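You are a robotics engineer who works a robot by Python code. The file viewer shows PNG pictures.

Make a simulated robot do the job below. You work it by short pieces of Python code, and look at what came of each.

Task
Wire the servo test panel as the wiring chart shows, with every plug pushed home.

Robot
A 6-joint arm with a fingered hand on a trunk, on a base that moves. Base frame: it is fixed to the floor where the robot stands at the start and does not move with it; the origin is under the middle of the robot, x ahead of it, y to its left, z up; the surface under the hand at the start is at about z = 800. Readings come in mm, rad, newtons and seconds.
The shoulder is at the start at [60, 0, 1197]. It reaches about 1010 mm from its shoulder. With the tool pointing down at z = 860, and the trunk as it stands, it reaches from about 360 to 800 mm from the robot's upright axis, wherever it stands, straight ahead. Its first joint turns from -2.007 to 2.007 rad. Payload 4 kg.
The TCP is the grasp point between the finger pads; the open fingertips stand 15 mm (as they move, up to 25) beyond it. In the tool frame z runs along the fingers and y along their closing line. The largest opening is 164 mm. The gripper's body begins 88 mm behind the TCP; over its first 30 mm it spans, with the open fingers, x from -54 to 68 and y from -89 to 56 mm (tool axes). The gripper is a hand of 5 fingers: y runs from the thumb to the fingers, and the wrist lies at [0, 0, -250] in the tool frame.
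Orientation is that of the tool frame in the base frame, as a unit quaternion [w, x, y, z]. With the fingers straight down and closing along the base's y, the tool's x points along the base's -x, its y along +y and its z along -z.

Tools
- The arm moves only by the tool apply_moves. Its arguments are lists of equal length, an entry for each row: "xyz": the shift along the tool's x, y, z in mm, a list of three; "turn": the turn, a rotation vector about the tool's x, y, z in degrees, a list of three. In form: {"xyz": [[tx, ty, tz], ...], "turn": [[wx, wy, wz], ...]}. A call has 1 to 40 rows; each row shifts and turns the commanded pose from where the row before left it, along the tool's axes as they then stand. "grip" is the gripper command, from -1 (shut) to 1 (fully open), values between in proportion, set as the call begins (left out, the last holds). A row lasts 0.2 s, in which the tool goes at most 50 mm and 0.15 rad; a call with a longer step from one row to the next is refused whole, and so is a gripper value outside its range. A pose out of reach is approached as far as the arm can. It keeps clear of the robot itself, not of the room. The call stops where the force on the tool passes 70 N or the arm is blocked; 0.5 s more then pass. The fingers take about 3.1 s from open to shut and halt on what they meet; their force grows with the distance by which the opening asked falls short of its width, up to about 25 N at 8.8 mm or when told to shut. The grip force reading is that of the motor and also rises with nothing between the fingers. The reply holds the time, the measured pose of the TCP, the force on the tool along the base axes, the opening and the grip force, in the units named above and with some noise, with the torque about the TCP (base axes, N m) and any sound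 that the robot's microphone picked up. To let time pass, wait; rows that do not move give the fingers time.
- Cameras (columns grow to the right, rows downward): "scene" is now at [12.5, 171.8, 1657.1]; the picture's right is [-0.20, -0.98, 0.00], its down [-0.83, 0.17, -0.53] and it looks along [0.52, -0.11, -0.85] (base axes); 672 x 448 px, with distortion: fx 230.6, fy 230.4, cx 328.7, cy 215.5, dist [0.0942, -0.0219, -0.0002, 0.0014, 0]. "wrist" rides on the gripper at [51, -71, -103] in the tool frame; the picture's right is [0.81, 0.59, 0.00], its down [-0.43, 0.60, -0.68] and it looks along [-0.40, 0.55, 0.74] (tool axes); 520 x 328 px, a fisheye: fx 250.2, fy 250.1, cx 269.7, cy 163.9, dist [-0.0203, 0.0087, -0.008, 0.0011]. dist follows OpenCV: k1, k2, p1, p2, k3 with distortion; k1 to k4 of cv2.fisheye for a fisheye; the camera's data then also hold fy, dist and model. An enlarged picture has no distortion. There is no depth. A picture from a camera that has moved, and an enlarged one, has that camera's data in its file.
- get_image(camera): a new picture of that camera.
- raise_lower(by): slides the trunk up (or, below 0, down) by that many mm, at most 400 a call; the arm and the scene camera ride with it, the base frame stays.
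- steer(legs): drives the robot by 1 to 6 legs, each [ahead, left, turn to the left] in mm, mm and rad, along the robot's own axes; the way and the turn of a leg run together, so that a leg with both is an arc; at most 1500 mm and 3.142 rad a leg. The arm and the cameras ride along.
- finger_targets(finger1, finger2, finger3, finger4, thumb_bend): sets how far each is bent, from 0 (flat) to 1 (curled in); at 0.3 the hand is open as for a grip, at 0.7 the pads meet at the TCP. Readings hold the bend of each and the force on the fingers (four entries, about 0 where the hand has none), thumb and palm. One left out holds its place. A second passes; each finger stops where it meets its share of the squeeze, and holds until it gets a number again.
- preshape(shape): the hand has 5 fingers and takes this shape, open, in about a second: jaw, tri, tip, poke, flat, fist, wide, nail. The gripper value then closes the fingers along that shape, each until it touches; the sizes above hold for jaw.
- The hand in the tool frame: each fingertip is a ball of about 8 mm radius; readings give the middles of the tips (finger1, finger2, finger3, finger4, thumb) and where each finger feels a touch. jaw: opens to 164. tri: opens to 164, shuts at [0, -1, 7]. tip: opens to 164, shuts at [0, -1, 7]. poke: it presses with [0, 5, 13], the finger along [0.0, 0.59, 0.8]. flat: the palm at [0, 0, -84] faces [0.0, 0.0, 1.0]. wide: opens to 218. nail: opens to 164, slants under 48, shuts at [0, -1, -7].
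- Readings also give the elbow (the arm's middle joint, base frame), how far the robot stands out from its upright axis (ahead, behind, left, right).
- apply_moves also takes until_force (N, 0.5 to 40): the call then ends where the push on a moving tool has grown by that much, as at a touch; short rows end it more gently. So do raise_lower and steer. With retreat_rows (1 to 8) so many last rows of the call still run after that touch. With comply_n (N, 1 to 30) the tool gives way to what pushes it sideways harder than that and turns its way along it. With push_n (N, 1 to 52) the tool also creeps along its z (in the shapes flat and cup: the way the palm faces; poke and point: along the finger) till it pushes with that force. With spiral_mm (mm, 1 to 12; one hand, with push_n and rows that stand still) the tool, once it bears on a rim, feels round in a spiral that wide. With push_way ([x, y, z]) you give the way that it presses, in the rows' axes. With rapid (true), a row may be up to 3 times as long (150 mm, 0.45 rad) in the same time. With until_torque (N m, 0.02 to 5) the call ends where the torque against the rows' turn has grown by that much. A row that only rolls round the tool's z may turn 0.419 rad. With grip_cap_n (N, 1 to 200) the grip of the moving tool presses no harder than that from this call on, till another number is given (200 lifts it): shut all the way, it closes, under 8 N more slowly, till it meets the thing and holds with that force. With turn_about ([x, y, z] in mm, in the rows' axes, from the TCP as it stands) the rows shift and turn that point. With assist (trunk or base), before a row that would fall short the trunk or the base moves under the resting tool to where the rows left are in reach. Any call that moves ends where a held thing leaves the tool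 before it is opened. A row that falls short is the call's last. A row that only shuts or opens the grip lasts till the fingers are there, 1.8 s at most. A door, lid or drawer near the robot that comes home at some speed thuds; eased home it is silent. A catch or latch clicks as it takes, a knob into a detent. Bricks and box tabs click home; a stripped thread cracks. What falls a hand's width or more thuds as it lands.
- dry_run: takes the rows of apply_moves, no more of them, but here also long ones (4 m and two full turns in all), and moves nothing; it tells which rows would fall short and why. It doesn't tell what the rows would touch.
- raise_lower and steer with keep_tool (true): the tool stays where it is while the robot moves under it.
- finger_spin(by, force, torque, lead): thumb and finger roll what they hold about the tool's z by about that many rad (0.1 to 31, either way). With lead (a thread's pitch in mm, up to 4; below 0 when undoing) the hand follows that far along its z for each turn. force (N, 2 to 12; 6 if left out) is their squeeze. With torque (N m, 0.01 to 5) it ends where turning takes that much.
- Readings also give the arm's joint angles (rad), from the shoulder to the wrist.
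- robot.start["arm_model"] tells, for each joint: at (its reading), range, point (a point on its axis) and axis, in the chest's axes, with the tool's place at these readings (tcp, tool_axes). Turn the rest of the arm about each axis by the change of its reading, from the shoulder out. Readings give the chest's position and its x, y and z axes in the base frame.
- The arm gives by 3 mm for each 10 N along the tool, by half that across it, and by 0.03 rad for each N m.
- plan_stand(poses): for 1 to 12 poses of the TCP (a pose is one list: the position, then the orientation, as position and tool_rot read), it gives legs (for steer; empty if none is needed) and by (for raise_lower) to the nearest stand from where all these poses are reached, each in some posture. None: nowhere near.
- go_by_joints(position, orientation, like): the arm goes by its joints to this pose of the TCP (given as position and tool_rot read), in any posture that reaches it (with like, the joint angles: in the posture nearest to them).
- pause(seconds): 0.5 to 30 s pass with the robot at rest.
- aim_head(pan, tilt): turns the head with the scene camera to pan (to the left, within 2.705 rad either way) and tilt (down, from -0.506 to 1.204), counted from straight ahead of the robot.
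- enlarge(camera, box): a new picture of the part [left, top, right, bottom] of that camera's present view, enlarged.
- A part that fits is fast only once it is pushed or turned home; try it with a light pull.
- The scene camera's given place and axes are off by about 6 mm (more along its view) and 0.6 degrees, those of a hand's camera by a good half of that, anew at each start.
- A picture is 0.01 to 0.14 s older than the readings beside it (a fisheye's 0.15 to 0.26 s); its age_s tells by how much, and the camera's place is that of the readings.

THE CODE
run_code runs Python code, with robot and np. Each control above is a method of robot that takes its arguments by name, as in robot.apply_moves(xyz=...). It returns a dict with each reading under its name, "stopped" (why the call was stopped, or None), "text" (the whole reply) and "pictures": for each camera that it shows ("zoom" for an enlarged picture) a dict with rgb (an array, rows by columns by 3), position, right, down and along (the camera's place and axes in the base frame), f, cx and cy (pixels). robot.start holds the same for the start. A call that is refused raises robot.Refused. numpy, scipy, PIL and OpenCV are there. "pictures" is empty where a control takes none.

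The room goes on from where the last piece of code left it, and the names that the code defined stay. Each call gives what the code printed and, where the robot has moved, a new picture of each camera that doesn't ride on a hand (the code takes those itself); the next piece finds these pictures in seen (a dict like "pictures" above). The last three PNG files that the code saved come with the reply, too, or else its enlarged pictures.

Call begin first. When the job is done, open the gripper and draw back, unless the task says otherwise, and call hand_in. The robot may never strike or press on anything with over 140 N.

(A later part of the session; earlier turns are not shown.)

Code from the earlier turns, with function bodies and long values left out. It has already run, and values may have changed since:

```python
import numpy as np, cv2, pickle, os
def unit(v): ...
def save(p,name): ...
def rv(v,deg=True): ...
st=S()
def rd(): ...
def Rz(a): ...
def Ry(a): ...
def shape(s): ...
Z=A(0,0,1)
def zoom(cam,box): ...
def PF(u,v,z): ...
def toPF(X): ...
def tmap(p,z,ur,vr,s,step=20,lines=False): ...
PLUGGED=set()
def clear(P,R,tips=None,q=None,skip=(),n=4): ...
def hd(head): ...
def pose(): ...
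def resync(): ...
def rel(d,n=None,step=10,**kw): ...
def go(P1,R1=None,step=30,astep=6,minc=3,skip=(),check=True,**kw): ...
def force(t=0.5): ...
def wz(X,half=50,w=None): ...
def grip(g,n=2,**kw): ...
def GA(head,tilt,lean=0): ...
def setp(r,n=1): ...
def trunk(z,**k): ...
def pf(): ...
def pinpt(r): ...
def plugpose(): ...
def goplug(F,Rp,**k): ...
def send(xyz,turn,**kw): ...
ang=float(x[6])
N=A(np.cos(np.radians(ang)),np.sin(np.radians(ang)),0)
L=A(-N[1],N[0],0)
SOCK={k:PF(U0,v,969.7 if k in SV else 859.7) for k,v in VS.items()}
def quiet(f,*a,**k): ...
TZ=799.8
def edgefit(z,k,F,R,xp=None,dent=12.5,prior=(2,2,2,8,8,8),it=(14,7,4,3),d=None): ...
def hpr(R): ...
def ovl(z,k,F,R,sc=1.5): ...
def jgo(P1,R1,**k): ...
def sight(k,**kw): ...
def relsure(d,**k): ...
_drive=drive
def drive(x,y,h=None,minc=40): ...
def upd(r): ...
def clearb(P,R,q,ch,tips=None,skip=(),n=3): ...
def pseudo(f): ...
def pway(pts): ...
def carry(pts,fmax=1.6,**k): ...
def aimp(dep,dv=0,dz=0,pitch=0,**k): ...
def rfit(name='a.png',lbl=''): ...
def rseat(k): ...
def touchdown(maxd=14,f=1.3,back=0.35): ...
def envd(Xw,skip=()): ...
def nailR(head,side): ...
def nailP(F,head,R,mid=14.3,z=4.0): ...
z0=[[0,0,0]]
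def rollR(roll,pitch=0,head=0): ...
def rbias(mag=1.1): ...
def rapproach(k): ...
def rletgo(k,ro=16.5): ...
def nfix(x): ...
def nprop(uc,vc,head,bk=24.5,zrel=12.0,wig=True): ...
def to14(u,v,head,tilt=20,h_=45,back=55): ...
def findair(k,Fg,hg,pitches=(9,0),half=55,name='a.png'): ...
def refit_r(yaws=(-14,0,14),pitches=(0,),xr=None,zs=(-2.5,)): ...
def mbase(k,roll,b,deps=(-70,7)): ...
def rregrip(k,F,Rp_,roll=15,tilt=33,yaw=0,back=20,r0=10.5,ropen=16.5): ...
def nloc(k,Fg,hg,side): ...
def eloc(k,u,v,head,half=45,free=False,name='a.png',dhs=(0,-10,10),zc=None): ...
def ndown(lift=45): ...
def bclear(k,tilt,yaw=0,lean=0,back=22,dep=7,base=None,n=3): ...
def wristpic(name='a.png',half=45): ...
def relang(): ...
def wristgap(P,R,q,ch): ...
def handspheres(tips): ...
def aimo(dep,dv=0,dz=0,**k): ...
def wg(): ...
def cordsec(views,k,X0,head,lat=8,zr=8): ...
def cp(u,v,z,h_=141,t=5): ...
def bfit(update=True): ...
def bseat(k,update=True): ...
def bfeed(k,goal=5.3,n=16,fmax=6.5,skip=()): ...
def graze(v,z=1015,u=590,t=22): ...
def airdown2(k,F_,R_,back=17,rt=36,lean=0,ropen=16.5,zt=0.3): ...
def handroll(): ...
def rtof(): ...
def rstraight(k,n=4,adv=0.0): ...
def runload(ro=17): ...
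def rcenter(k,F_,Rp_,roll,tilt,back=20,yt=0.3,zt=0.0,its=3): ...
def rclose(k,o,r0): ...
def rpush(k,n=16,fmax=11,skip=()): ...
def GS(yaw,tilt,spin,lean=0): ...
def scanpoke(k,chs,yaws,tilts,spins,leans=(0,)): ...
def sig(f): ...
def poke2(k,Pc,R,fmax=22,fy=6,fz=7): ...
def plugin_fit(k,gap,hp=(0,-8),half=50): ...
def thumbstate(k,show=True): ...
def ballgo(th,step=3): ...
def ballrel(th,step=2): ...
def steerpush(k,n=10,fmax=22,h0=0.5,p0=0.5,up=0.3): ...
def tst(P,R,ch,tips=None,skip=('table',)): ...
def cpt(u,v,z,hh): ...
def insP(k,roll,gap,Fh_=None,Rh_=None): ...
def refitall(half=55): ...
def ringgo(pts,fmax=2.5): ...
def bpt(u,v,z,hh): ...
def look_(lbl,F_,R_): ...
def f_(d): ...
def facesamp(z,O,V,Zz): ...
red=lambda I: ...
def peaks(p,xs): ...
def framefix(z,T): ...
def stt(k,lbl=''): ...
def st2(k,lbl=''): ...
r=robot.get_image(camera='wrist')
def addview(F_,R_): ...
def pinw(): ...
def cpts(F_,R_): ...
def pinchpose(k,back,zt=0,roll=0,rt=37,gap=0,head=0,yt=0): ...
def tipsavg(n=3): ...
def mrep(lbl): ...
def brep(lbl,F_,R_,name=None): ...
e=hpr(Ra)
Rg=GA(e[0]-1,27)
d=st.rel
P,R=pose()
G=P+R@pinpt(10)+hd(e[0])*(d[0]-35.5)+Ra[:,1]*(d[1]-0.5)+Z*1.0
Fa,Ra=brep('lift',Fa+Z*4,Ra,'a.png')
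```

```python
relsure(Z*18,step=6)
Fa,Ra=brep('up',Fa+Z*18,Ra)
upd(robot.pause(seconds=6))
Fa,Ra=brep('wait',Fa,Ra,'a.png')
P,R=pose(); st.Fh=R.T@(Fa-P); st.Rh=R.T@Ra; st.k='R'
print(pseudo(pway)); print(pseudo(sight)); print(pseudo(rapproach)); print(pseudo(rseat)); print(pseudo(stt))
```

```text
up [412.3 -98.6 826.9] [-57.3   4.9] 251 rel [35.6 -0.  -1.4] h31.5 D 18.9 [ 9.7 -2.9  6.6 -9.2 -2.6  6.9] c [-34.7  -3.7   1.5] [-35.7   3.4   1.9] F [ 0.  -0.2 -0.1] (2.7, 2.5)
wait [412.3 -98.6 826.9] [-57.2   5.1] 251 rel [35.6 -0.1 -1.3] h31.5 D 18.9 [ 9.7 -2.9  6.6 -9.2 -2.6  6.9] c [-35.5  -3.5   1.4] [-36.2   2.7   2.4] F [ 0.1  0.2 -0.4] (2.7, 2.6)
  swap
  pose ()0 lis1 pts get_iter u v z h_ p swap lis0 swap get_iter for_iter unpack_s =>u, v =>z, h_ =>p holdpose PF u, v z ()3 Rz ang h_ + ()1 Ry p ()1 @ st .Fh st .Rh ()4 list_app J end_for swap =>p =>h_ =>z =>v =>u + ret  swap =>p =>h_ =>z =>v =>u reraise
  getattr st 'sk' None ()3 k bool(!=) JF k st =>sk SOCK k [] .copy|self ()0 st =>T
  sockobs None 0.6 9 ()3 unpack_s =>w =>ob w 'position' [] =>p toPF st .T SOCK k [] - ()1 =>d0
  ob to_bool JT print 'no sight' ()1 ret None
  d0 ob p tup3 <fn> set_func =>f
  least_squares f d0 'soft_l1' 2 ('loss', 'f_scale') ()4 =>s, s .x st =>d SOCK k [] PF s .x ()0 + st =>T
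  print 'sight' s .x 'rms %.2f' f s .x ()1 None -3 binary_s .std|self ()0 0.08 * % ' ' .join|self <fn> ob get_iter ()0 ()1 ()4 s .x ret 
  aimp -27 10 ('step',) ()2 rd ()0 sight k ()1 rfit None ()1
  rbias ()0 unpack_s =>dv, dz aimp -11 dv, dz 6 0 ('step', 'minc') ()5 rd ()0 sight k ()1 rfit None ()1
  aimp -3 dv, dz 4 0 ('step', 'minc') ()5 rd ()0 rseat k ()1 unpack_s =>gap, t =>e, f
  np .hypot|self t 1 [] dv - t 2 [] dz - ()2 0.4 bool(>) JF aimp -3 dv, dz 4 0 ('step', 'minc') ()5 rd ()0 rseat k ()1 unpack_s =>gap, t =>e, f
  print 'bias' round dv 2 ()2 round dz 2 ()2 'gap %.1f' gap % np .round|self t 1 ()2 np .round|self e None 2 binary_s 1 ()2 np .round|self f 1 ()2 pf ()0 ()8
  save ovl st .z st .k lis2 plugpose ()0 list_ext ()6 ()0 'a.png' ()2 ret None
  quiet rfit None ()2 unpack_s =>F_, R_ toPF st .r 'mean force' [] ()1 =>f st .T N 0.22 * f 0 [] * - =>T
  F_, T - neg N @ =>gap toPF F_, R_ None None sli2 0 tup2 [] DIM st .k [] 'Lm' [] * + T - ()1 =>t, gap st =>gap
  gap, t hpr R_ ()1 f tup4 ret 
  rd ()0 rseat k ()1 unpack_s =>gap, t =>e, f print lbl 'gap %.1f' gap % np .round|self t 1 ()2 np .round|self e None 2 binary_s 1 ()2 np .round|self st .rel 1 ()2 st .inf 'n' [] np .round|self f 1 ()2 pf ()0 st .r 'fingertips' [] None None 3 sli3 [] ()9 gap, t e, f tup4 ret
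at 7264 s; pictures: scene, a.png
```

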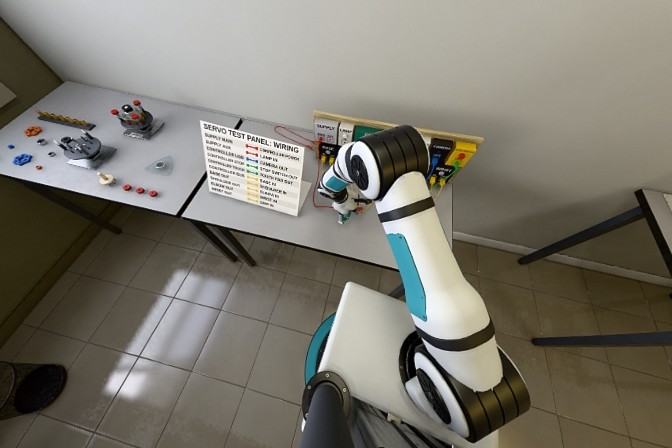

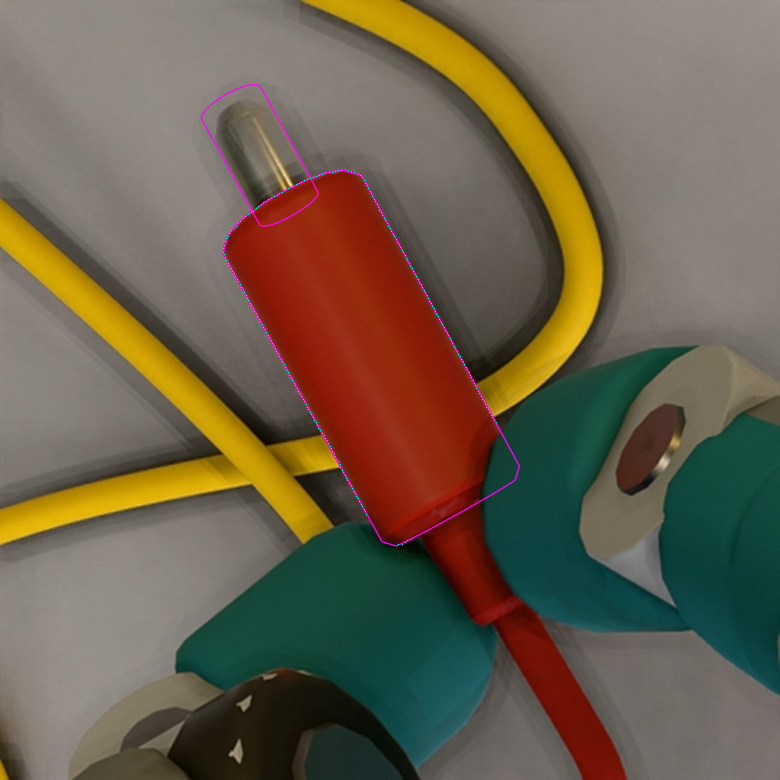

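```python
for rl in (-10,-15,-20):
    print(rl,[tst(*insP('POWER',rl,g),st.r['chest position']) for g in (-8,0,15)])
def bchk(lbl,name=None):
    F_,R_=plugpose(); Fa,Ra=brep(lbl,F_,R_,name)
    P,R=pose(); st.Fh=R.T@(Fa-P); st.Rh=R.T@Ra
    return Fa,Ra
ok=carry([(408,-88,838,-35,3),(402,-72,855,-8,0)]); Fa,Ra=bchk('turned')
if ok: ok=carry([(420,-55,900,0,0),(450,-40,950,0,0)]); Fa,Ra=bchk('high','a.png')
```

```text
-10 [(0.84, [-0.8, 0.6, -2.1], (4.2, 'plugBUS', 'f1l1')), (0.85, [-0.8, 0.6, -2.1], (5.9, 'plugBUS', 'f1l1')), (0.87, [-0.8, 0.5, -2.1], (16.6, 'plugBUS', 'f1l1'))]
-15 [(0.75, [-0.8, 0.7, -2.1], (6.7, 'plugBUS', 'f1l1')), (0.76, [-0.8, 0.7, -2.1], (8.1, 'plugBUS', 'f1l1')), (0.78, [-0.9, 0.6, -2.1], (18.0, 'plugBUS', 'f1l1'))]
-20 [(0.67, [-0.9, 0.7, -2.1], (8.8, 'plugBUS', 'f1l2')), (0.67, [-0.9, 0.7, -2.1], (10.0, 'plugBUS', 'f1l2')), (0.69, [-0.9, 0.7, -2.1], (19.3, 'plugBUS', 'f1l2'))]
(408, -88, 838, -35, 3) F [-0.3 -0.1 -0.4] (2.7, 2.7)
(402, -72, 855, -8, 0) F [-0.2 -0.1 -0.5] (2.6, 2.9)
turned [402.4 -72.9 855.3] [-9.3 -0.4] 252 rel [34.5  0.8 -1.2] h56.4 D 19.9 [  9.7  -2.9   6.6 -10.2  -2.5   7. ] c [-33.3  -5.    1.9] [-34.3   2.5   2.3] F [ 0.1 -0.2 -0.4] (2.5, 2.9)
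(420, -55, 900, 0, 0) F [ 0.1  0.3 -0.3] (2.7, 2.7)
(450, -40, 950, 0, 0) F [-0.2 -0.1 -0.1] (2.7, 2.8)
high [450.2 -39.6 950.8] [ 0.5 -2.1] 251 rel [35.4  0.7 -0.8] h150.5 D 19.9 [  9.7  -2.9   6.6 -10.2  -2.5   7. ] c [-35.1  -5.    1. ] [-35.3   2.    2.2] F [ 0.1  0.2 -0.3] (2.7, 2.7)
at 7274 s; pictures: scene, a.png
```

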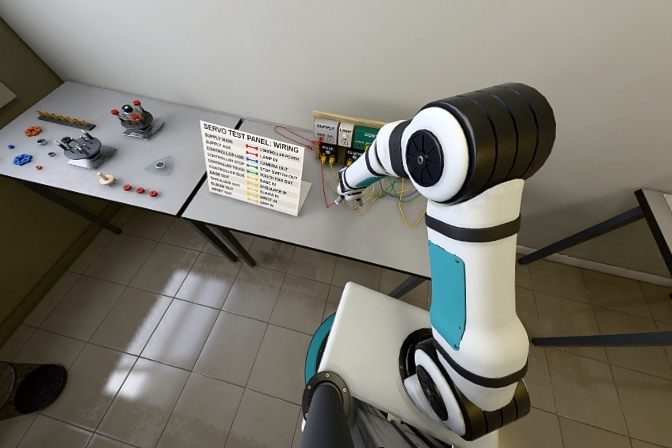

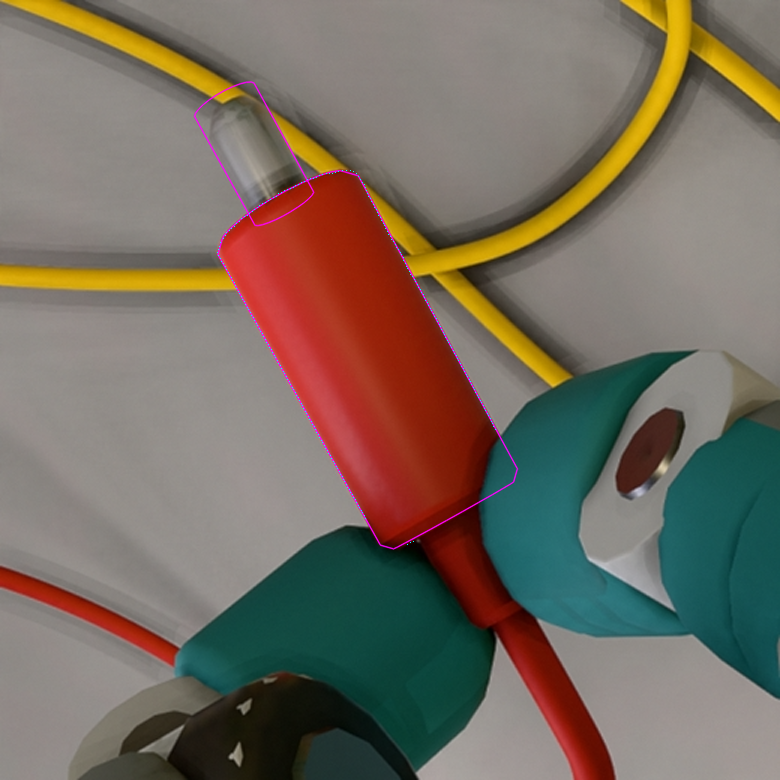

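```python
print(pseudo(aimp)); print(pseudo(rbias))
k='POWER'
quiet(goplug,SOCK[k]-N*110+Z*2,rollR(-12),step=12,astep=3)
quiet(goplug,SOCK[k]-N*65+Z*2,rollR(-17),step=12,astep=3); rd()
rfit(None); st.sk=None; sight(k)
rapproach(k)
```

```text
Rz ang ()1 Ry pitch ()1 @ =>Rp
  goplug st .T N dep * + L dv * + Z dz * + Rp A DIM st .k [] 'Lm' [] 0 0 ()3 @ - Rp tup2 map0 k dict_mer ()1 ret 
  toPF unit plugpose ()0 0 [] wrist ()0 'position' [] - ()1 ()1 =>d, mag d 1 [] * mag, d 2 [] * tup2 ret 
 plug [560.2 -23.9 972.4] [ 1.1 -0.1] rel [35.8  0.1 -1.9] n 243 (2.5, 2.8) x 9.7 -10.2
sight [ 1.38 -0.48 -0.96] rms 0.03 AUX LAMP
sight [ 1.28 -0.06 -0.62] rms 0.02 AUX LAMP POWER
 plug [590.4 -25.1 968.6] [0.3 0.2] rel [35.9  0.1 -2. ] n 244 (2.7, 2.7) x 9.7 -10.2
sight [ 1.51 -1.07 -0.3 ] rms 0.10 AUX LAMP POWER
 plug [605.9 -24.2 968.3] [ 0.  -0.1] rel [35.8  0.1 -1.9] n 244 (2.7, 2.7) x 9.7 -10.2
bias 0.1 -1.08 gap 12.6 [-3.1  0.1 -0.9] [ 0.1 -0.2] [ 0.   0.3 -0.1] (2.7, 2.7)
at 7284 s; pictures: scene, a.png
```

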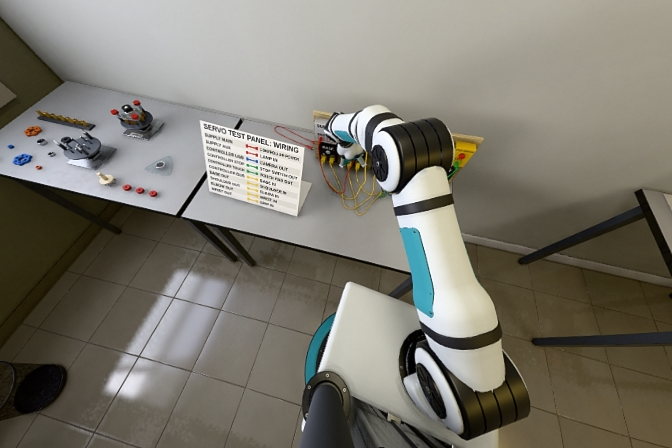

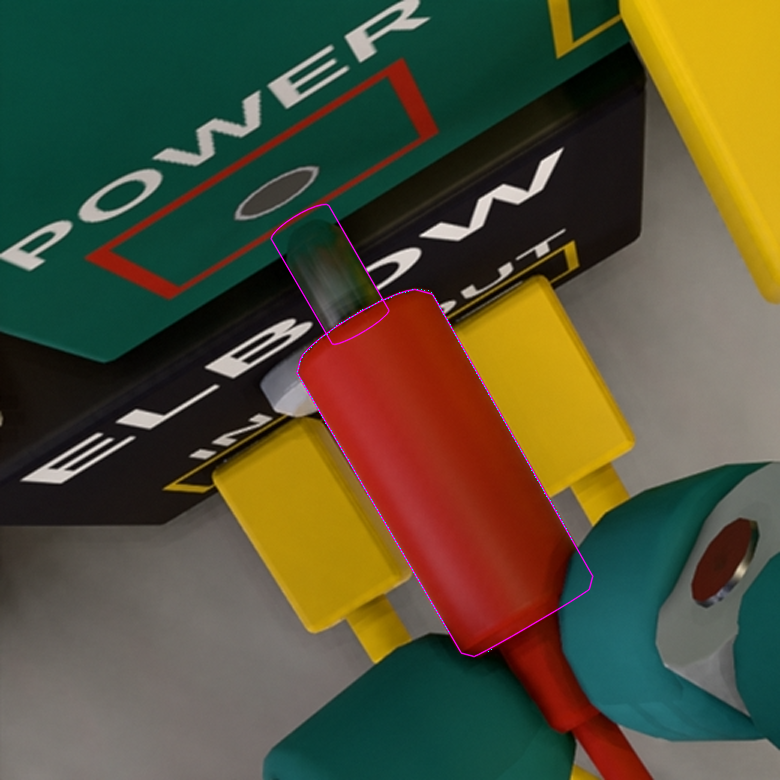

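```python
st.snd=False
gap,t,e,f=st2(k,'pre')
quiet(rel,L*np.clip(0.0-t[1],-1,1)+Z*np.clip(-0.3-t[2],-1.5,1.5)+N*1.0,n=2,filt=0)
gap,t,e,f=st2(k,'trim')
for i in range(8):
    c=L*np.clip(-t[1]*0.5,-0.4,0.4)+Z*np.clip((-0.3-t[2])*0.5,-0.4,0.4) if t[0]<0.5 else 0*L
    quiet(rel,N*1.0+c,n=2,filt=0)
    gap,t,e,f=st2(k,i)
    if f[0]<-1.3 or t[0]>3.2 or min(pf())<1.5: break
save(ovl(st.z,'R',*plugpose()),'a.png')
```

```text
pre gap 12.5 [-3.  -0.3 -1.4] [ 0.1 -0. ] [35.8  0.1 -2.5] 245 [-0.2  0.   0. ] (2.8, 2.7) T [-0.1  0.5  0.4] 
trim gap 11.4 [-1.9 -0.2  0.1] [ 0.  -0.2] [35.8  0.1 -2.7] 243 [ 0.1  0.2 -0.3] (2.6, 2.7) T [-0.2  0.7 -0. ] 
0 gap 11.0 [-1.5 -0.2 -0.3] [ 0.1 -0.4] [35.9  0.2 -2.7] 245 [ 0.1 -0.2 -0.3] (2.6, 2.7) T [0.5 0.8 0.2] 
1 gap 9.1 [ 0.4 -0.3 -0.3] [ 0.3 -0.3] [35.8  0.2 -2.6] 244 [ 0.  -0.1 -0.2] (2.7, 2.9) T [-0.4  1.2  0.3] 
2 gap 9.1 [ 0.4 -0.2 -0.3] [ 0.3 -0.3] [35.8  0.2 -2.6] 246 [-0.2  0.2 -0.2] (2.7, 2.8) T [0.5 1.3 0.3] 
3 gap 8.3 [ 1.2  0.1 -0.8] [-0.3  0.6] [35.4  0.2 -2.8] 238 [-1.   0.2 -0.1] (2.8, 2.9) T [ 0.3  0.6 -0.1] 
4 gap 8.3 [ 1.2  0.1 -0.6] [-0.3  0.4] [35.4  0.2 -2.7] 238 [-1.   0.2 -0.5] (2.9, 2.9) T [ 1.3  0.6 -0.1] 
5 gap 7.6 [ 1.9  0.1 -0.8] [-0.5  0.8] [34.8  0.3 -4. ] 239 [-1.7  0.4  0.3] (2.9, 2.9) T [ 0.6  0.4 -0.4]
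at 7292 s; pictures: scene, a.png
```

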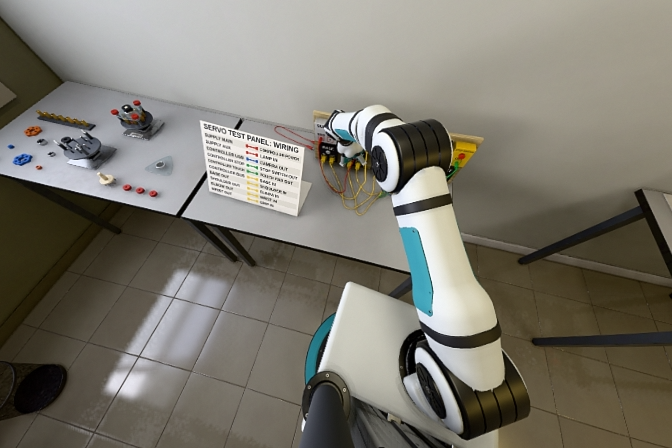

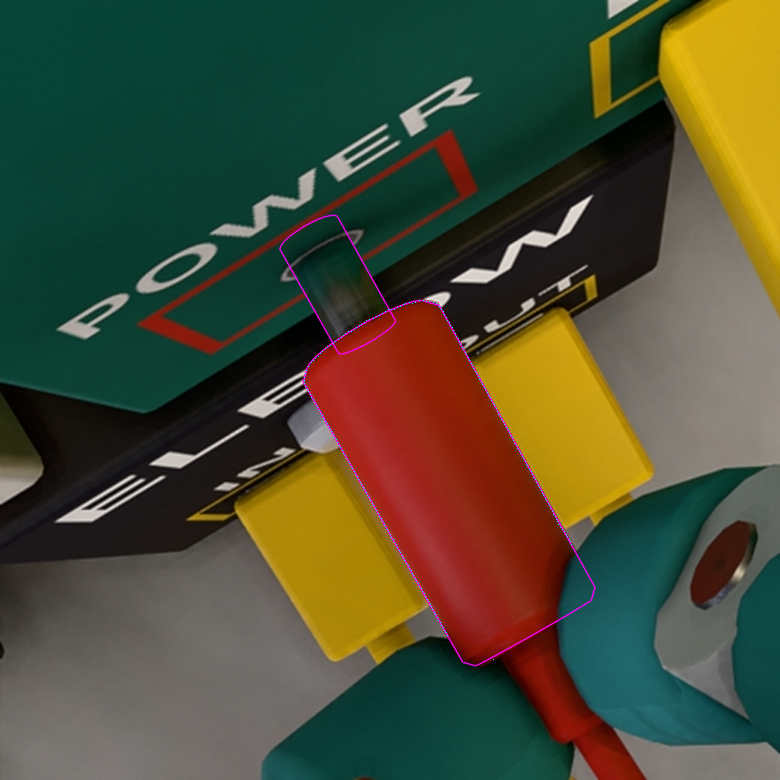

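```python
def bfeed(k,n=6,fmax=4,adv=0.9,e0=(0,0),gain=0.5,goal=-1,dz=0):
    out='steps'
    gap,t,e,f=st.last
    for i in range(n):
        lev=35+9.5-0.5*max(t[0],0)
        c=L*np.clip(np.radians(e[0]-e0[0])*lev*gain+0.12*f[1],-0.7,0.7)+Z*(np.clip(-np.radians(e[1]-e0[1])*lev*gain+0.1*f[2],-0.7,0.7)+dz)
        quiet(relsure,N*adv+c,n=2,filt=0)
        gap,t,e,f=st.last=st2(k,i)
        tp=st.r['fingertips']; print('     tips',tp[0],tp[3],st.r.get('touch',[None]*4)[0:4:3])
        if st.snd: out='snap'; break
        if f[0]<-fmax: out='force'; break
        if gap<goal: out='goal'; break
        if min(pf())<1.5 or max(abs(e[0]),abs(e[1]))>6: out='slip'; break
    print(out); save(ovl(st.z,'R',*plugpose()),'a.png'); return out
st.last=(gap,t,e,f)
bfeed(k,n=5,fmax=3.5)
```

```text
0 gap 7.2 [ 2.3  0.  -0.7] [-0.6 -0.1] [34.7  0.1 -3.4] 233 [-2.4 -0.2  0.4] (2.9, 2.9) T [ 0.7  0.3 -0.4] 
     tips [9.6, -1.9, 6.6] [-10.1, -2.5, 5.9] [[4.4, -2.0, 7.3], [-3.0, -2.1, 6.8]]
1 gap 7.2 [ 2.3  0.  -0.7] [-0.5 -0.3] [34.7  0.1 -3.6] 232 [-2.2 -0.4 -0.3] (2.9, 3.0) T [ 1.5  0.1 -0.3] 
     tips [9.6, -1.9, 6.6] [-10.1, -2.5, 5.9] [[4.1, -2.1, 7.3], [-3.1, -2.6, 5.9]]
2 gap 6.7 [ 2.8  0.  -0.6] [ 0.2 -0.4] [34.3  0.7 -3.7] 229 [-3.1  0.2  0.2] (3.1, 3.0) T [ 1.4  0.3 -0.1] 
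     tips [9.6, -1.9, 6.6] [-8.9, -2.0, 5.6] [[4.4, -2.2, 7.2], [-2.4, -1.6, 5.9]]
3 gap 6.6 [ 2.9  0.1 -0.6] [0.3 0.1] [34.4  0.4 -3.3] 229 [-3.3 -0.2  0.1] (3.1, 3.1) T [ 1.7  0.5 -0.3] 
     tips [9.6, -1.9, 6.6] [-9.6, -1.0, 5.6] [[3.9, -1.6, 7.0], [-3.0, -1.1, 6.2]]
code697:21: RuntimeWarning: invalid value encountered in scalar divide
  return (xs[:m]@w[:m]/w[:m].sum(), xs[m:]@w[m:]/w[m:].sum())
4 gap nan [nan nan nan] [ 0.6 -0.7] [34.   0.4 -3.2] 228 [-3.4  0.2 -0.2] (3.2, 3.3) T [nan nan nan] 
     tips [9.6, -1.9, 6.6] [-9.6, -1.0, 5.6] [[4.2, -1.9, 6.4], [-3.4, -2.2, 6.2]]
steps
at 7297 s; pictures: scene, a.png
```

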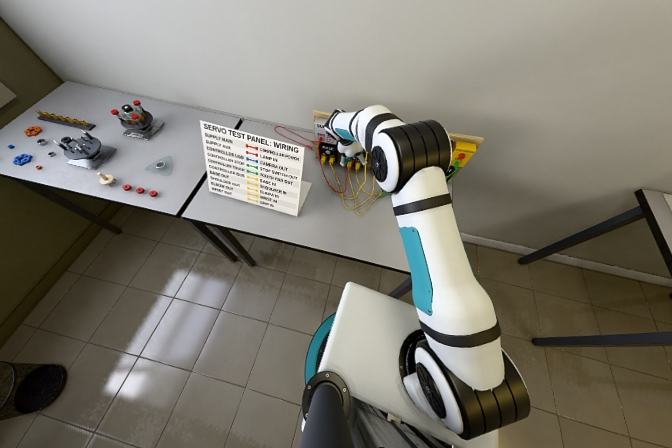

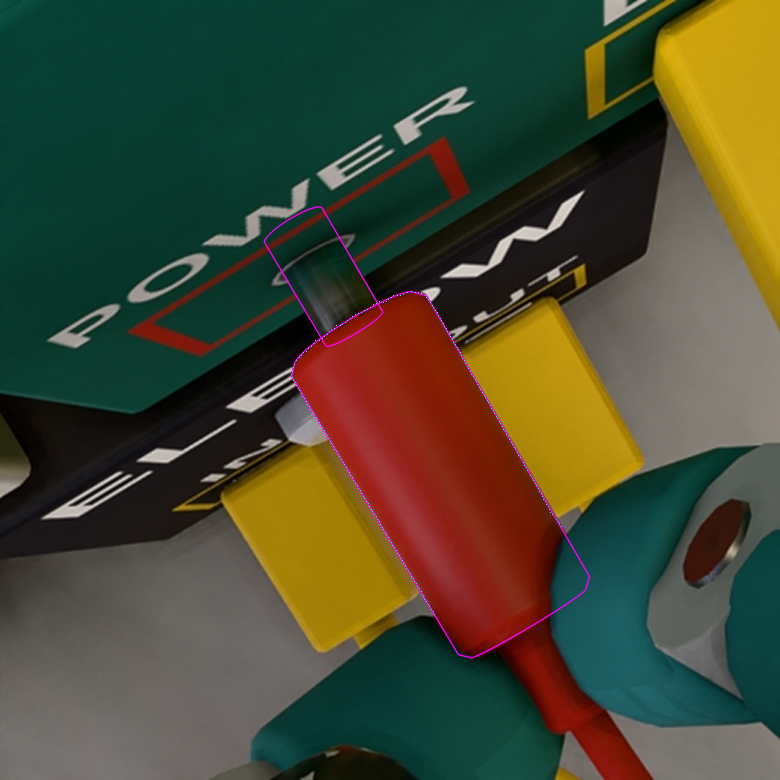

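```python
st.Tl=st.T+PF(2.0,0.5,-0.3)-PF(0,0,0)
def st2(k,lbl=''):
    rd(); f=toPF(st.r['mean force']); F_,R_=quiet(rfit,None)
    import warnings
    T=None
    for du in (0,1.0,-1.0,2.0):
        with warnings.catch_warnings():
            warnings.simplefilter('ignore')
            try: T_,sz,I=framefix(st.z,st.Tl+N*du)
            except Exception: continue
        if np.all(np.isfinite(T_)) and np.linalg.norm(T_-st.Tl)<3.5: T=T_; break
    flag=''
    if T is None: T=st.Tl; flag='(no frame)'
    st.Tl=T
    gap=float((T-F_)@N); t=toPF(F_+R_[:,0]*9.5-T); e=hpr(R_); st.gap=gap
    tp=st.r['fingertips']; tc=st.r.get('touch') or [None]*4
    dn=np.mean([0.53*(tc[i][1]-tp[i][1])+0.85*(tc[i][2]-tp[i][2]) for i in (0,3) if tc[i]]) if (tc[0] or tc[3]) else np.nan
    print(lbl,'gap %.1f'%gap,np.round(t,1),np.round(e[:2],1),np.round(st.rel,1),st.inf['n'],np.round(f,1),pf(),'x',tp[0][0],tp[3][0],'dn %.1f'%dn,flag,'SND' if st.snd else '')
    return gap,t,e,f
def bfeed(k,n=6,fmax=4,adv=0.9,e0=(0,0),gain=0.5,goal=-1,dz=0):
    out='steps'
    gap,t,e,f=st.last
    for i in range(n):
        lev=35+9.5-0.5*max(t[0],0)
        c=L*np.clip(np.radians(e[0]-e0[0])*lev*gain+0.12*f[1],-0.7,0.7)+Z*(np.clip(-np.radians(e[1]-e0[1])*lev*gain+0.1*f[2],-0.7,0.7)+dz)
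        quiet(relsure,N*adv+c,n=2,filt=0)
        gap,t,e,f=st.last=st2(k,i)
        if st.snd: out='snap'; break
        if f[0]<-fmax: out='force'; break
        if gap<goal: out='goal'; break
        if min(pf())<1.5 or max(abs(e[0]),abs(e[1]))>6: out='slip'; break
    print(out); save(ovl(st.z,'R',*plugpose()),'a.png'); return out
st.last=st2(k,'now')
bfeed(k,n=8,fmax=8,adv=1.2)
```

```text
now gap 6.4 [ 3.1  0.1 -0.7] [ 0.9 -1.4] [33.7  0.4 -3.3] 231 [-4.2 -0.3 -0.5] (3.3, 3.3) x 9.6 -9.6 dn 0.2  
0 gap 5.6 [ 3.9  0.1 -0.7] [ 0.7 -0.8] [33.3  0.5 -3.6] 222 [-4.7  0.1 -0.1] (3.8, 3.8) x 9.8 -9.6 dn 0.6  
1 gap 4.6 [ 4.9 -0.  -0.7] [-1.1 -1.6] [32.   0.6 -4.4] 209 [-7.2 -0.3  0.1] (3.9, 3.8) x 9.9 -10.0 dn 0.1  
2 gap 4.0 [ 5.5  0.  -0.6] [ 0.2 -1.4] [31.6  0.2 -4.1] 173 [-9.   0.1  0.3] (4.4, 4.9) x 9.9 -10.0 dn -0.4  
force
at 7302 s; pictures: scene, a.png
```

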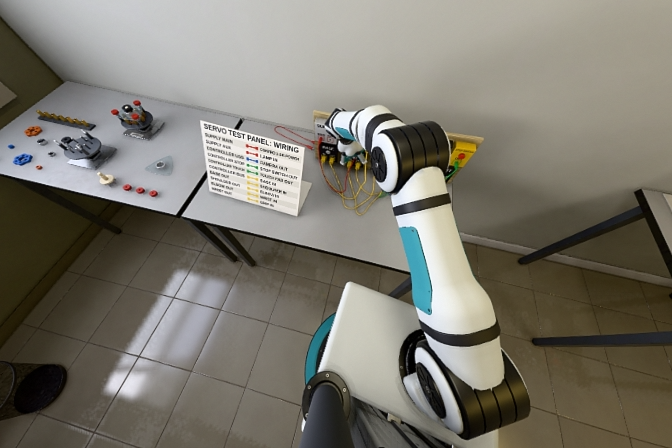

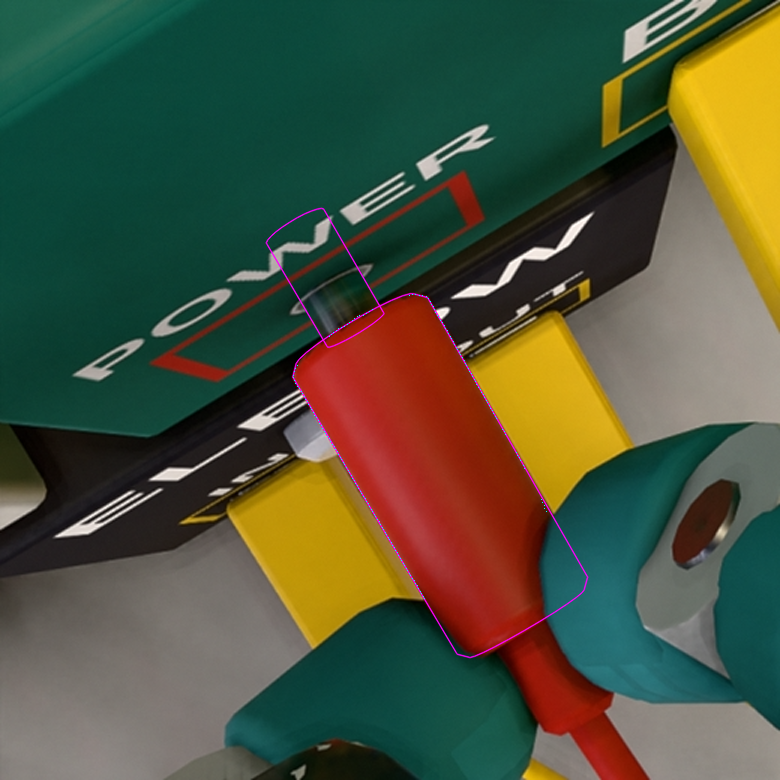

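```python
bfeed(k,n=8,fmax=14,adv=1.1,e0=(0,-1.0),gain=0.4)
```

```text
0 gap 3.8 [ 5.7  0.  -0.4] [-0.  -1.6] [31.3 -0.1 -4.3] 182 [-8.2  0.7  0.3] (4.5, 6.1) x 9.6 -11.4 dn -0.1  
1 gap 3.7 [ 5.8 -0.  -0.5] [-1. -2.] [31.2  0.3 -4.6] 182 [-9.3  0.4  0.4] (4.9, 6.5) x 9.6 -11.4 dn 0.1  
2 gap 3.3 [ 6.2 -0.  -0.4] [-0.9 -3. ] [31.   0.3 -4.7] 178 [-9.9  0.4  0.4] (5.2, 5.8) x 8.6 -11.1 dn -0.6  
3 gap 1.6 [ 7.8 -0.2  2.3] [-1.4 -9.1] [30.9 -0.1 -7.1] 153 [-8.4  0.1 -0.4] (4.5, 5.3) x 8.1 -12.3 dn 0.6  
slip
at 7307 s; pictures: scene, a.png
```

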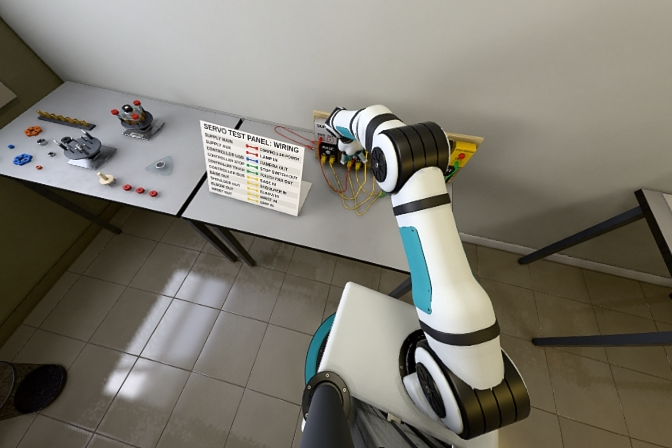

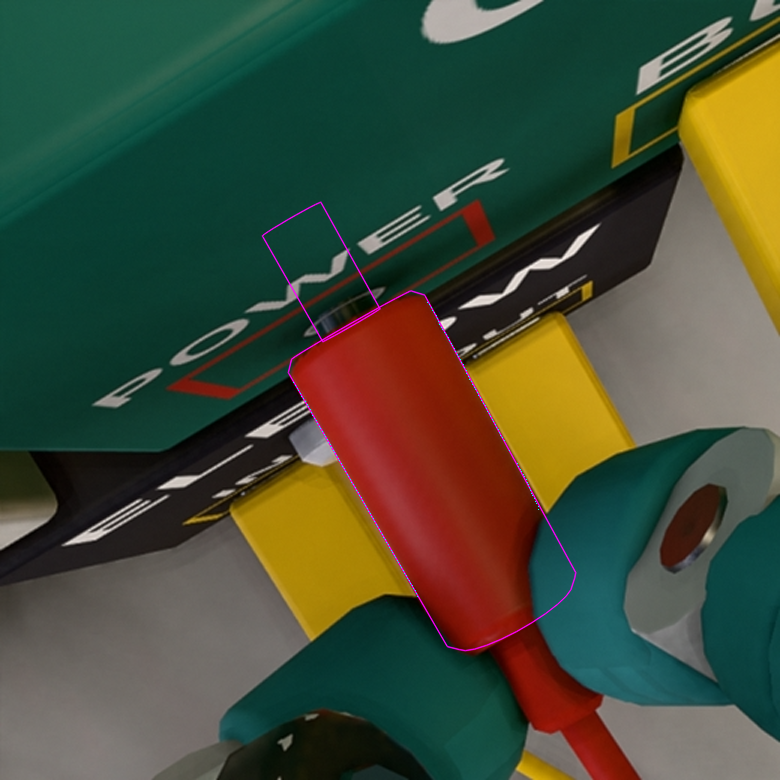

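```python
P,R=pose(); st.Rh=R.T@Rz(ang-1)@Ry(-2.5); st.Fh=st.Fh+R.T@(-Z*1.0)
for i in range(7):
    quiet(relsure,N*1.1,n=2,filt=0); rd(); f=toPF(st.r['mean force']); tp=st.r['fingertips']
    print(i,np.round(f,1),pf(),tp[0],tp[3],st.snd)
    if f[0]<-13 or min(pf())<2 or abs(f[2])>3: break
z=wz(st.Tl-N*12,40); save(cv2.resize(z['rgb'],(780,780)),'a.png')
```

```text
!! heard snap 7307.6
0 [-8.6  0.1 -0.1] (4.7, 5.4) [8.1, -1.2, 6.8] [-12.3, -1.5, 6.9] True
1 [-8.7  0.1 -0.4] (4.3, 5.6) [8.1, -1.2, 6.8] [-12.3, -1.5, 6.9] True
2 [-9.7 -0.2 -0.1] (5.1, 6.0) [8.1, -1.2, 6.8] [-12.3, -1.5, 6.9] True
3 [-10.7  -0.1   0.2] (5.4, 5.9) [8.1, -1.2, 6.8] [-11.7, -0.3, 6.7] True
4 [-11.5   0.1  -0. ] (6.0, 6.6) [9.3, -0.4, 5.9] [-11.7, -0.3, 6.7] True
5 [-12.1  -0.3  -0.6] (6.3, 6.7) [9.5, 0.5, 6.4] [-12.0, 0.9, 6.9] True
6 [-2.7 -0.   1. ] (2.6, 1.9) [10.3, -5.5, 7.1] [-14.3, -7.5, 8.9] True
at 7315 s; pictures: scene, a.png
```

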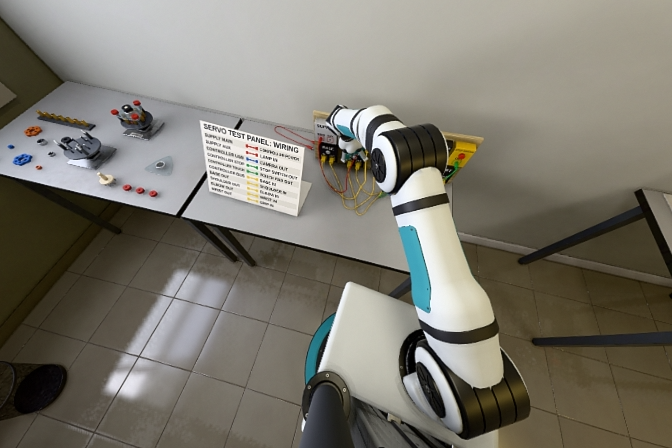

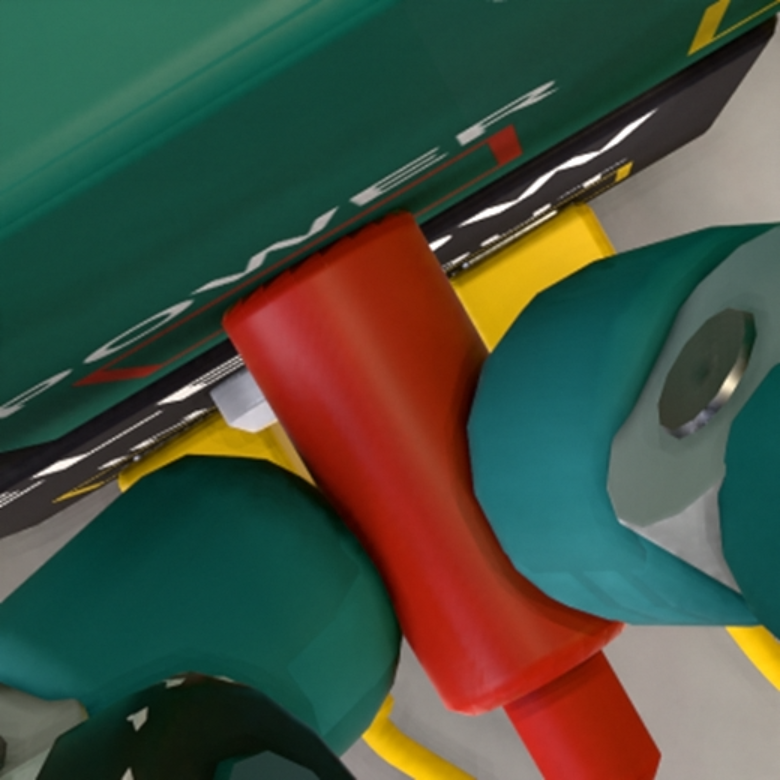

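```python
PLUGGED.add('POWER')
setp(16); rd(); resync()
P,R=pose(); up=rv(N*-17)@Z
relsure(up*26-N*6,step=8); rd()
z=wz(SOCK['POWER']-N*10,30); save(z['rgb'],'b.png')
send(z0,z0,grip_cap_n=200)
P,R=pose(); quiet(go,P-N*90+Z*50,GA(0,32),step=20)
quiet(go,PF(430,-120,1150),GA(0,25),step=25)
z=zoom('scene',[255,105,345,165]); save(cv2.resize(z['rgb'],None,fx=1.5,fy=1.5),'a.png')
```

```text
at 7321 s; pictures: scene, b.png, a.png
```

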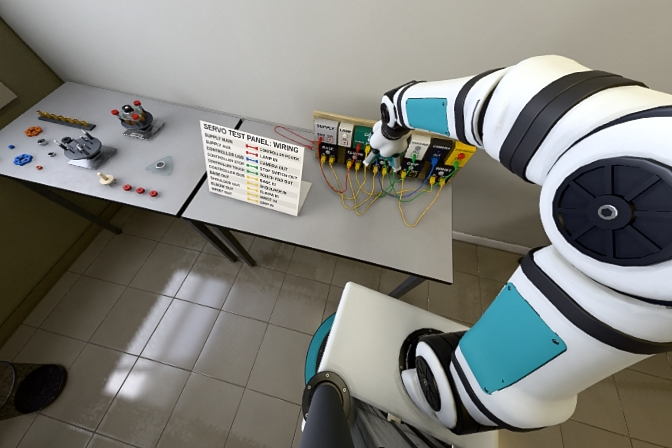

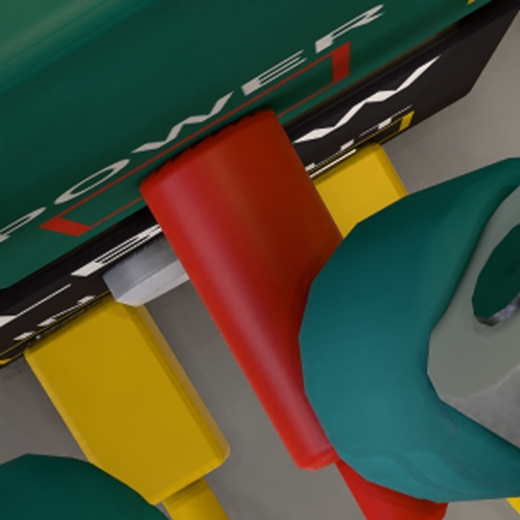

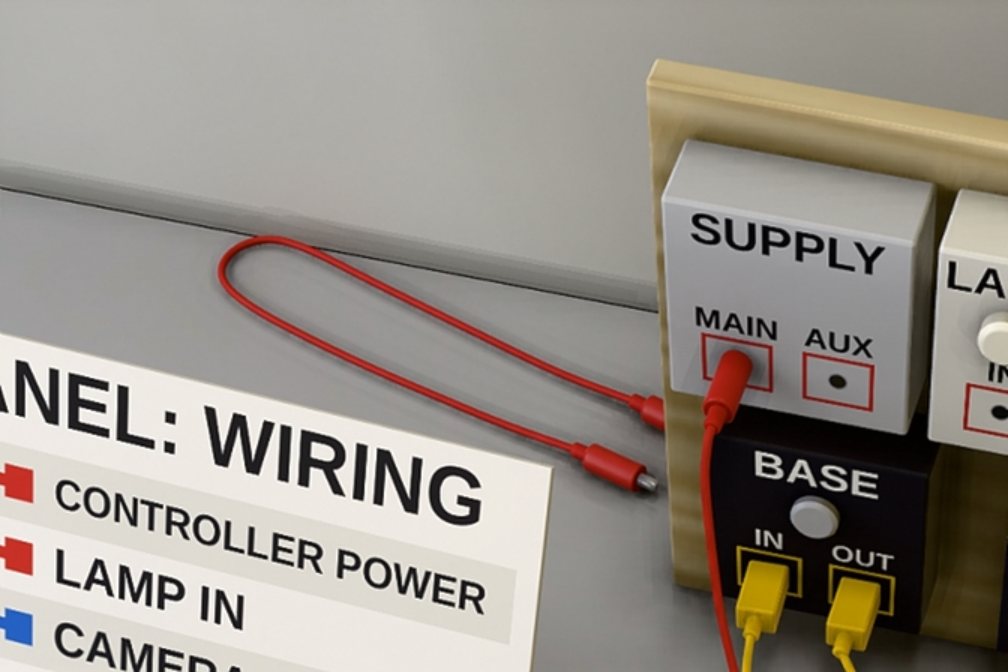

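```python
print(pseudo(_drive)); print(pseudo(clearb)); print(pseudo(envd))
NT=[[121,-39,-4],[10,17,-7],[-10,17,-7],[-121,-39,-4],[0,-22,-7]]
for Fg,hg in [(PF(750,205,806.3),-108),(PF(710,217,806.3),-108)]:
  for side in (1,-1):
    Rn=nailR(hg,side)
    for ch_ in [(60,240,1455),(60,300,1400),(100,240,1400)]:
        print(np.round(toPF(Fg)),side,ch_,tst(nailP(Fg,hg,Rn,12),Rn,ch_,tips=NT),tst(nailP(Fg,hg,Rn,12)+Z*565-N*60+L*100,Rn,ch_,tips=NT))
```

```text
st .r 'robot x, y, heading' [] unpack_s =>X, Y =>H A x, X - y, Y - ()2 =>d np .cos|self H ()1 np .sin|self H ()1 =>s_, c
  upd robot .steer|self float c, d 0 [] * s_, d 1 [] * + ()1 float s_ neg d 0 [] * c, d 1 [] * + ()1 0.0 lis3 lis1 ('legs',) ()1 ()1 =>r
  h JN r 'stopped' [] to_bool JT upd robot .steer|self 0 0 float np .radians|self h ()1 r 'robot x, y, heading' [] 2 [] - ()1 lis3 lis1 ('legs',) ()1 ()1 =>r
  print 'drive' r 'stopped' [] r 'robot x, y, heading' [] ()3 rd ()0 resync ()0 r ret 
  push_exc copy pop_exce reraise
  st .r 'chest position' [] =>old list ch ()1 st .r 'chest position' =>
  clear P, R tips, q skip, n ()6
  old st .r 'chest position' => ret  old st .r 'chest position' => reraise
  envd0 Xw, skip ()2 =>D
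  'chart' D contains JT 'foot' D contains JF
  A Xw ()1 CH 'piv' [] - CH 'd' [] - Rz CH 'a' [] ()1 @ CH 'piv' [] + =>X2
  envd0 X2 () ()2 =>D2
  ('chart', 'foot') get_iter for_iter =>k_ end_for
  k_, D contains JT J D2, k_ [] D, k_ => J
  D ret 
[750. 205. 806.] 1 (60, 240, 1455) (0.71, [0.0, 0.6, 0.3], (-1.3, 'board', 'f4l2')) (0.3, [0.0, 1.1, 0.5], (84.2, 'wall', 'f2l0'))
[750. 205. 806.] 1 (60, 300, 1400) (0.82, [0.0, 0.6, 0.2], (-1.3, 'board', 'f4l2')) (0.19, [0.0, 1.2, 0.4], (84.2, 'wall', 'f2l0'))
[750. 205. 806.] 1 (100, 240, 1400) (0.94, [0.0, 0.5, 0.3], (-1.3, 'board', 'f4l2')) (0.22, [0.0, 1.2, 0.5], (84.2, 'wall', 'f2l0'))
[750. 205. 806.] -1 (60, 240, 1455) (0.16, [0.0, 0.6, -2.8], (3.1, 'wall', 'f4l2')) (0.3, [0.0, 1.1, -2.7], (63.1, 'wall', 'f4l2'))
[750. 205. 806.] -1 (60, 300, 1400) (0.06, [0.0, 0.6, -2.9], (3.1, 'wall', 'f4l2')) (0.2, [0.0, 1.2, -2.8], (63.1, 'wall', 'f4l2'))
[750. 205. 806.] -1 (100, 240, 1400) (0.16, [0.0, 0.5, -2.8], (3.1, 'wall', 'f4l2')) (0.22, [0.0, 1.2, -2.6], (63.1, 'wall', 'f4l2'))
[710. 217. 806.] 1 (60, 240, 1455) (0.93, [0.0, 0.5, 0.3], (-17.9, 'board', 'f4l0')) (0.34, [0.0, 1.1, 0.5], (124.2, 'wall', 'f2l0'))
[710. 217. 806.] 1 (60, 300, 1400) (0.95, [0.0, 0.5, 0.2], (-17.9, 'board', 'f4l0')) (0.23, [0.0, 1.2, 0.4], (124.2, 'wall', 'f2l0'))
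[710. 217. 806.] 1 (100, 240, 1400) (1.05, [0.0, 0.4, 0.3], (-17.9, 'board', 'f4l0')) (0.25, [0.0, 1.2, 0.5], (124.2, 'wall', 'f2l0'))
[710. 217. 806.] -1 (60, 240, 1455) (0.18, [0.0, 0.5, -2.8], (2.8, 'board', 'wrist')) (0.34, [0.0, 1.1, -2.6], (103.1, 'wall', 'f4l2'))
[710. 217. 806.] -1 (60, 300, 1400) (0.07, [0.0, 0.4, -2.9], (2.8, 'board', 'wrist')) (0.23, [0.0, 1.2, -2.7], (103.1, 'wall', 'f4l2'))
[710. 217. 806.] -1 (100, 240, 1400) (0.19, [0.0, 0.3, -2.8], (2.8, 'board', 'wrist')) (0.25, [0.0, 1.2, -2.6], (103.1, 'wall', 'f4l2'))
at 7321 s; pictures: none, as the robot has not moved
```

```python
Fg=PF(750,205,806.3)
for hg in (-102,-98,-94,-90):
    Rn=nailR(hg,1); print(hg,[tst(nailP(Fg,hg,Rn,12)+Z*dz,Rn,(60,240,1455),tips=NT)[2] for dz in (0,30,80,200)])
trunk(1455)
drive(-138,240,0)
drive(60,240,0)
print(toPF(pose()[0]))
```

```text
-102 [(8.7, 'board', 'f4l2'), (8.7, 'board', 'f4l2'), (8.7, 'board', 'f4l2'), (8.7, 'board', 'f4l2')]
-98 [(15.8, 'board', 'f4l2'), (15.8, 'board', 'f4l2'), (15.8, 'board', 'f4l2'), (15.8, 'board', 'f4l2')]
-94 [(16.6, 'board', 'forearm'), (23.1, 'board', 'f4l2'), (23.1, 'board', 'f4l2'), (23.1, 'board', 'f4l2')]
-90 [(16.3, 'board', 'forearm'), (29.9, 'wall', 'wrist'), (29.9, 'wall', 'wrist'), (29.9, 'wall', 'wrist')]
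trunk None [-134.8, -304.2, 1455.1]
drive None [-138.5, 253.3, 0.011]
drive None [65.3, 241.0, -0.0]
[ 686.39  405.6  1373.92]
at 7334 s; pictures: scene
```

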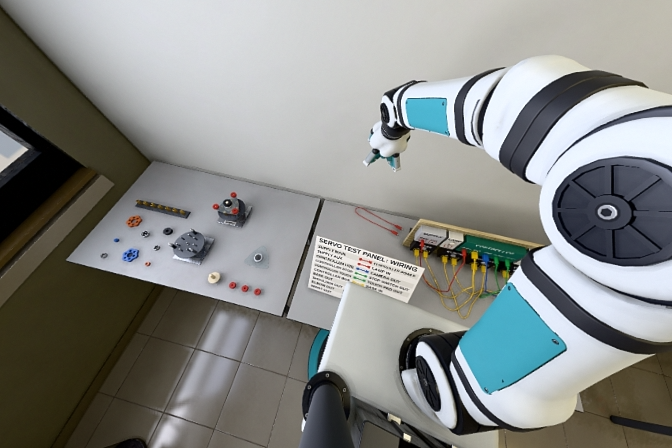

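```python
hg=-98; Rn=nailR(hg,1)
quiet(jgo,PF(690,340,1230),Rn)
quiet(go,PF(720,290,960),Rn,step=25); rd()
print(st.r['joint angles'])
z=wz(PF(735,235,803),90); save(tmap(z,806,(660,810),(140,320),5,10),'a.png')
```

```text
[-0.213, 1.197, 0.0, 1.44, 0.0, 0.501, 0.251]
at 7344 s; pictures: scene, a.png
```

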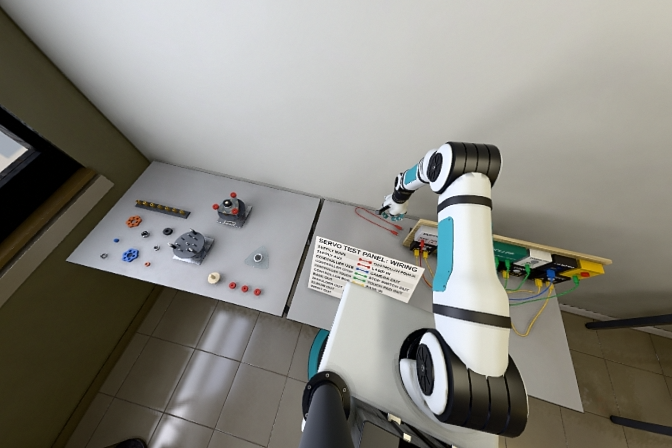

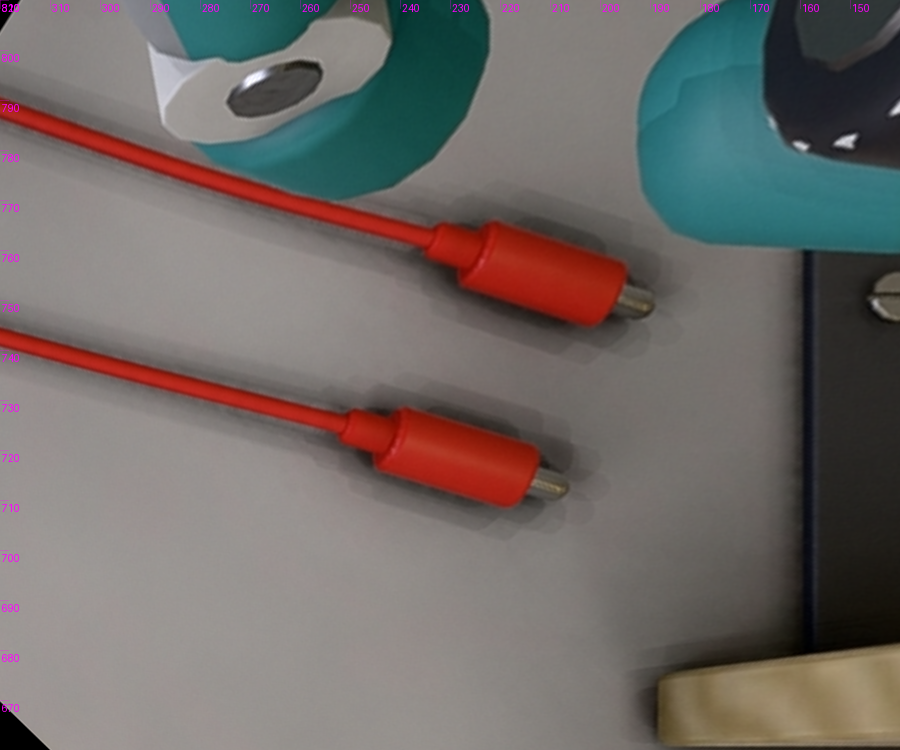

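```python
quiet(go,PF(735,340,960),Rn,step=25)
shape('nail'); grip(-0.72); rd()
print(st.r['fingertips'])
Fg=PF(752.5,197,806.3)
P=nailP(Fg,-106.5,Rn,12)
print([clear(P+Z*dz+L*dv,Rn)[:2] for dz,dv in ((150,60),(150,0),(40,0),(0,0))])
quiet(go,P+Z*130+L*40,Rn,step=20); quiet(go,P+Z*45+N*3,Rn,step=15); rd()
z=wz(Fg-hd(-106)*13,55); F1,R1,inf=edgefit(z,'R',Fg,Rz(ang-106.5),prior=(5,5,0.3,0.01,1,10),it=(24,14,7,4,3))
d=unit(F1-z['position']); F1=F1+d*(TZ+6.5-F1[2])/d[2]; h1=hpr(R1)[0]
print(toPF(F1),h1,inf['n'],force()); save(ovl(z,'R',F1,R1),'a.png')
r=robot.get_image(camera='wrist'); save(cv2.resize(r['pictures']['wrist']['rgb'],None,fx=2,fy=2),'b.png')
```

```text
[[111.1, -35.7, -8.8], [10.6, 15.9, -7.4], [-11.2, 14.6, -8.0], [-109.3, -35.3, -8.0], [0.0, -18.8, -7.2]]
[[(24.0, 'wall', 'wrist'), (25.3, 'board', 'f4l2')], [(24.0, 'wall', 'wrist'), (25.3, 'board', 'f4l2')], [(24.0, 'wall', 'wrist'), (25.3, 'board', 'f4l2')], [(-2.2, 'table', 'f2l1'), (24.0, 'wall', 'wrist')]]
[750.94 197.73 806.3 ] -107.75271093689426 180 [-0.02  0.14 -0.17]
Traceback (most recent call last):
  File "code783", line 10, in <module>
    print(toPF(F1),h1,inf['n'],force()); save(ovl(z,'R',F1,R1),'a.png')
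                                              ~~~^^^^^^^^^^^^^
TypeError: 'numpy.ndarray' object is not callable
at 7355 s; pictures: scene, 15785_zoom.png
```

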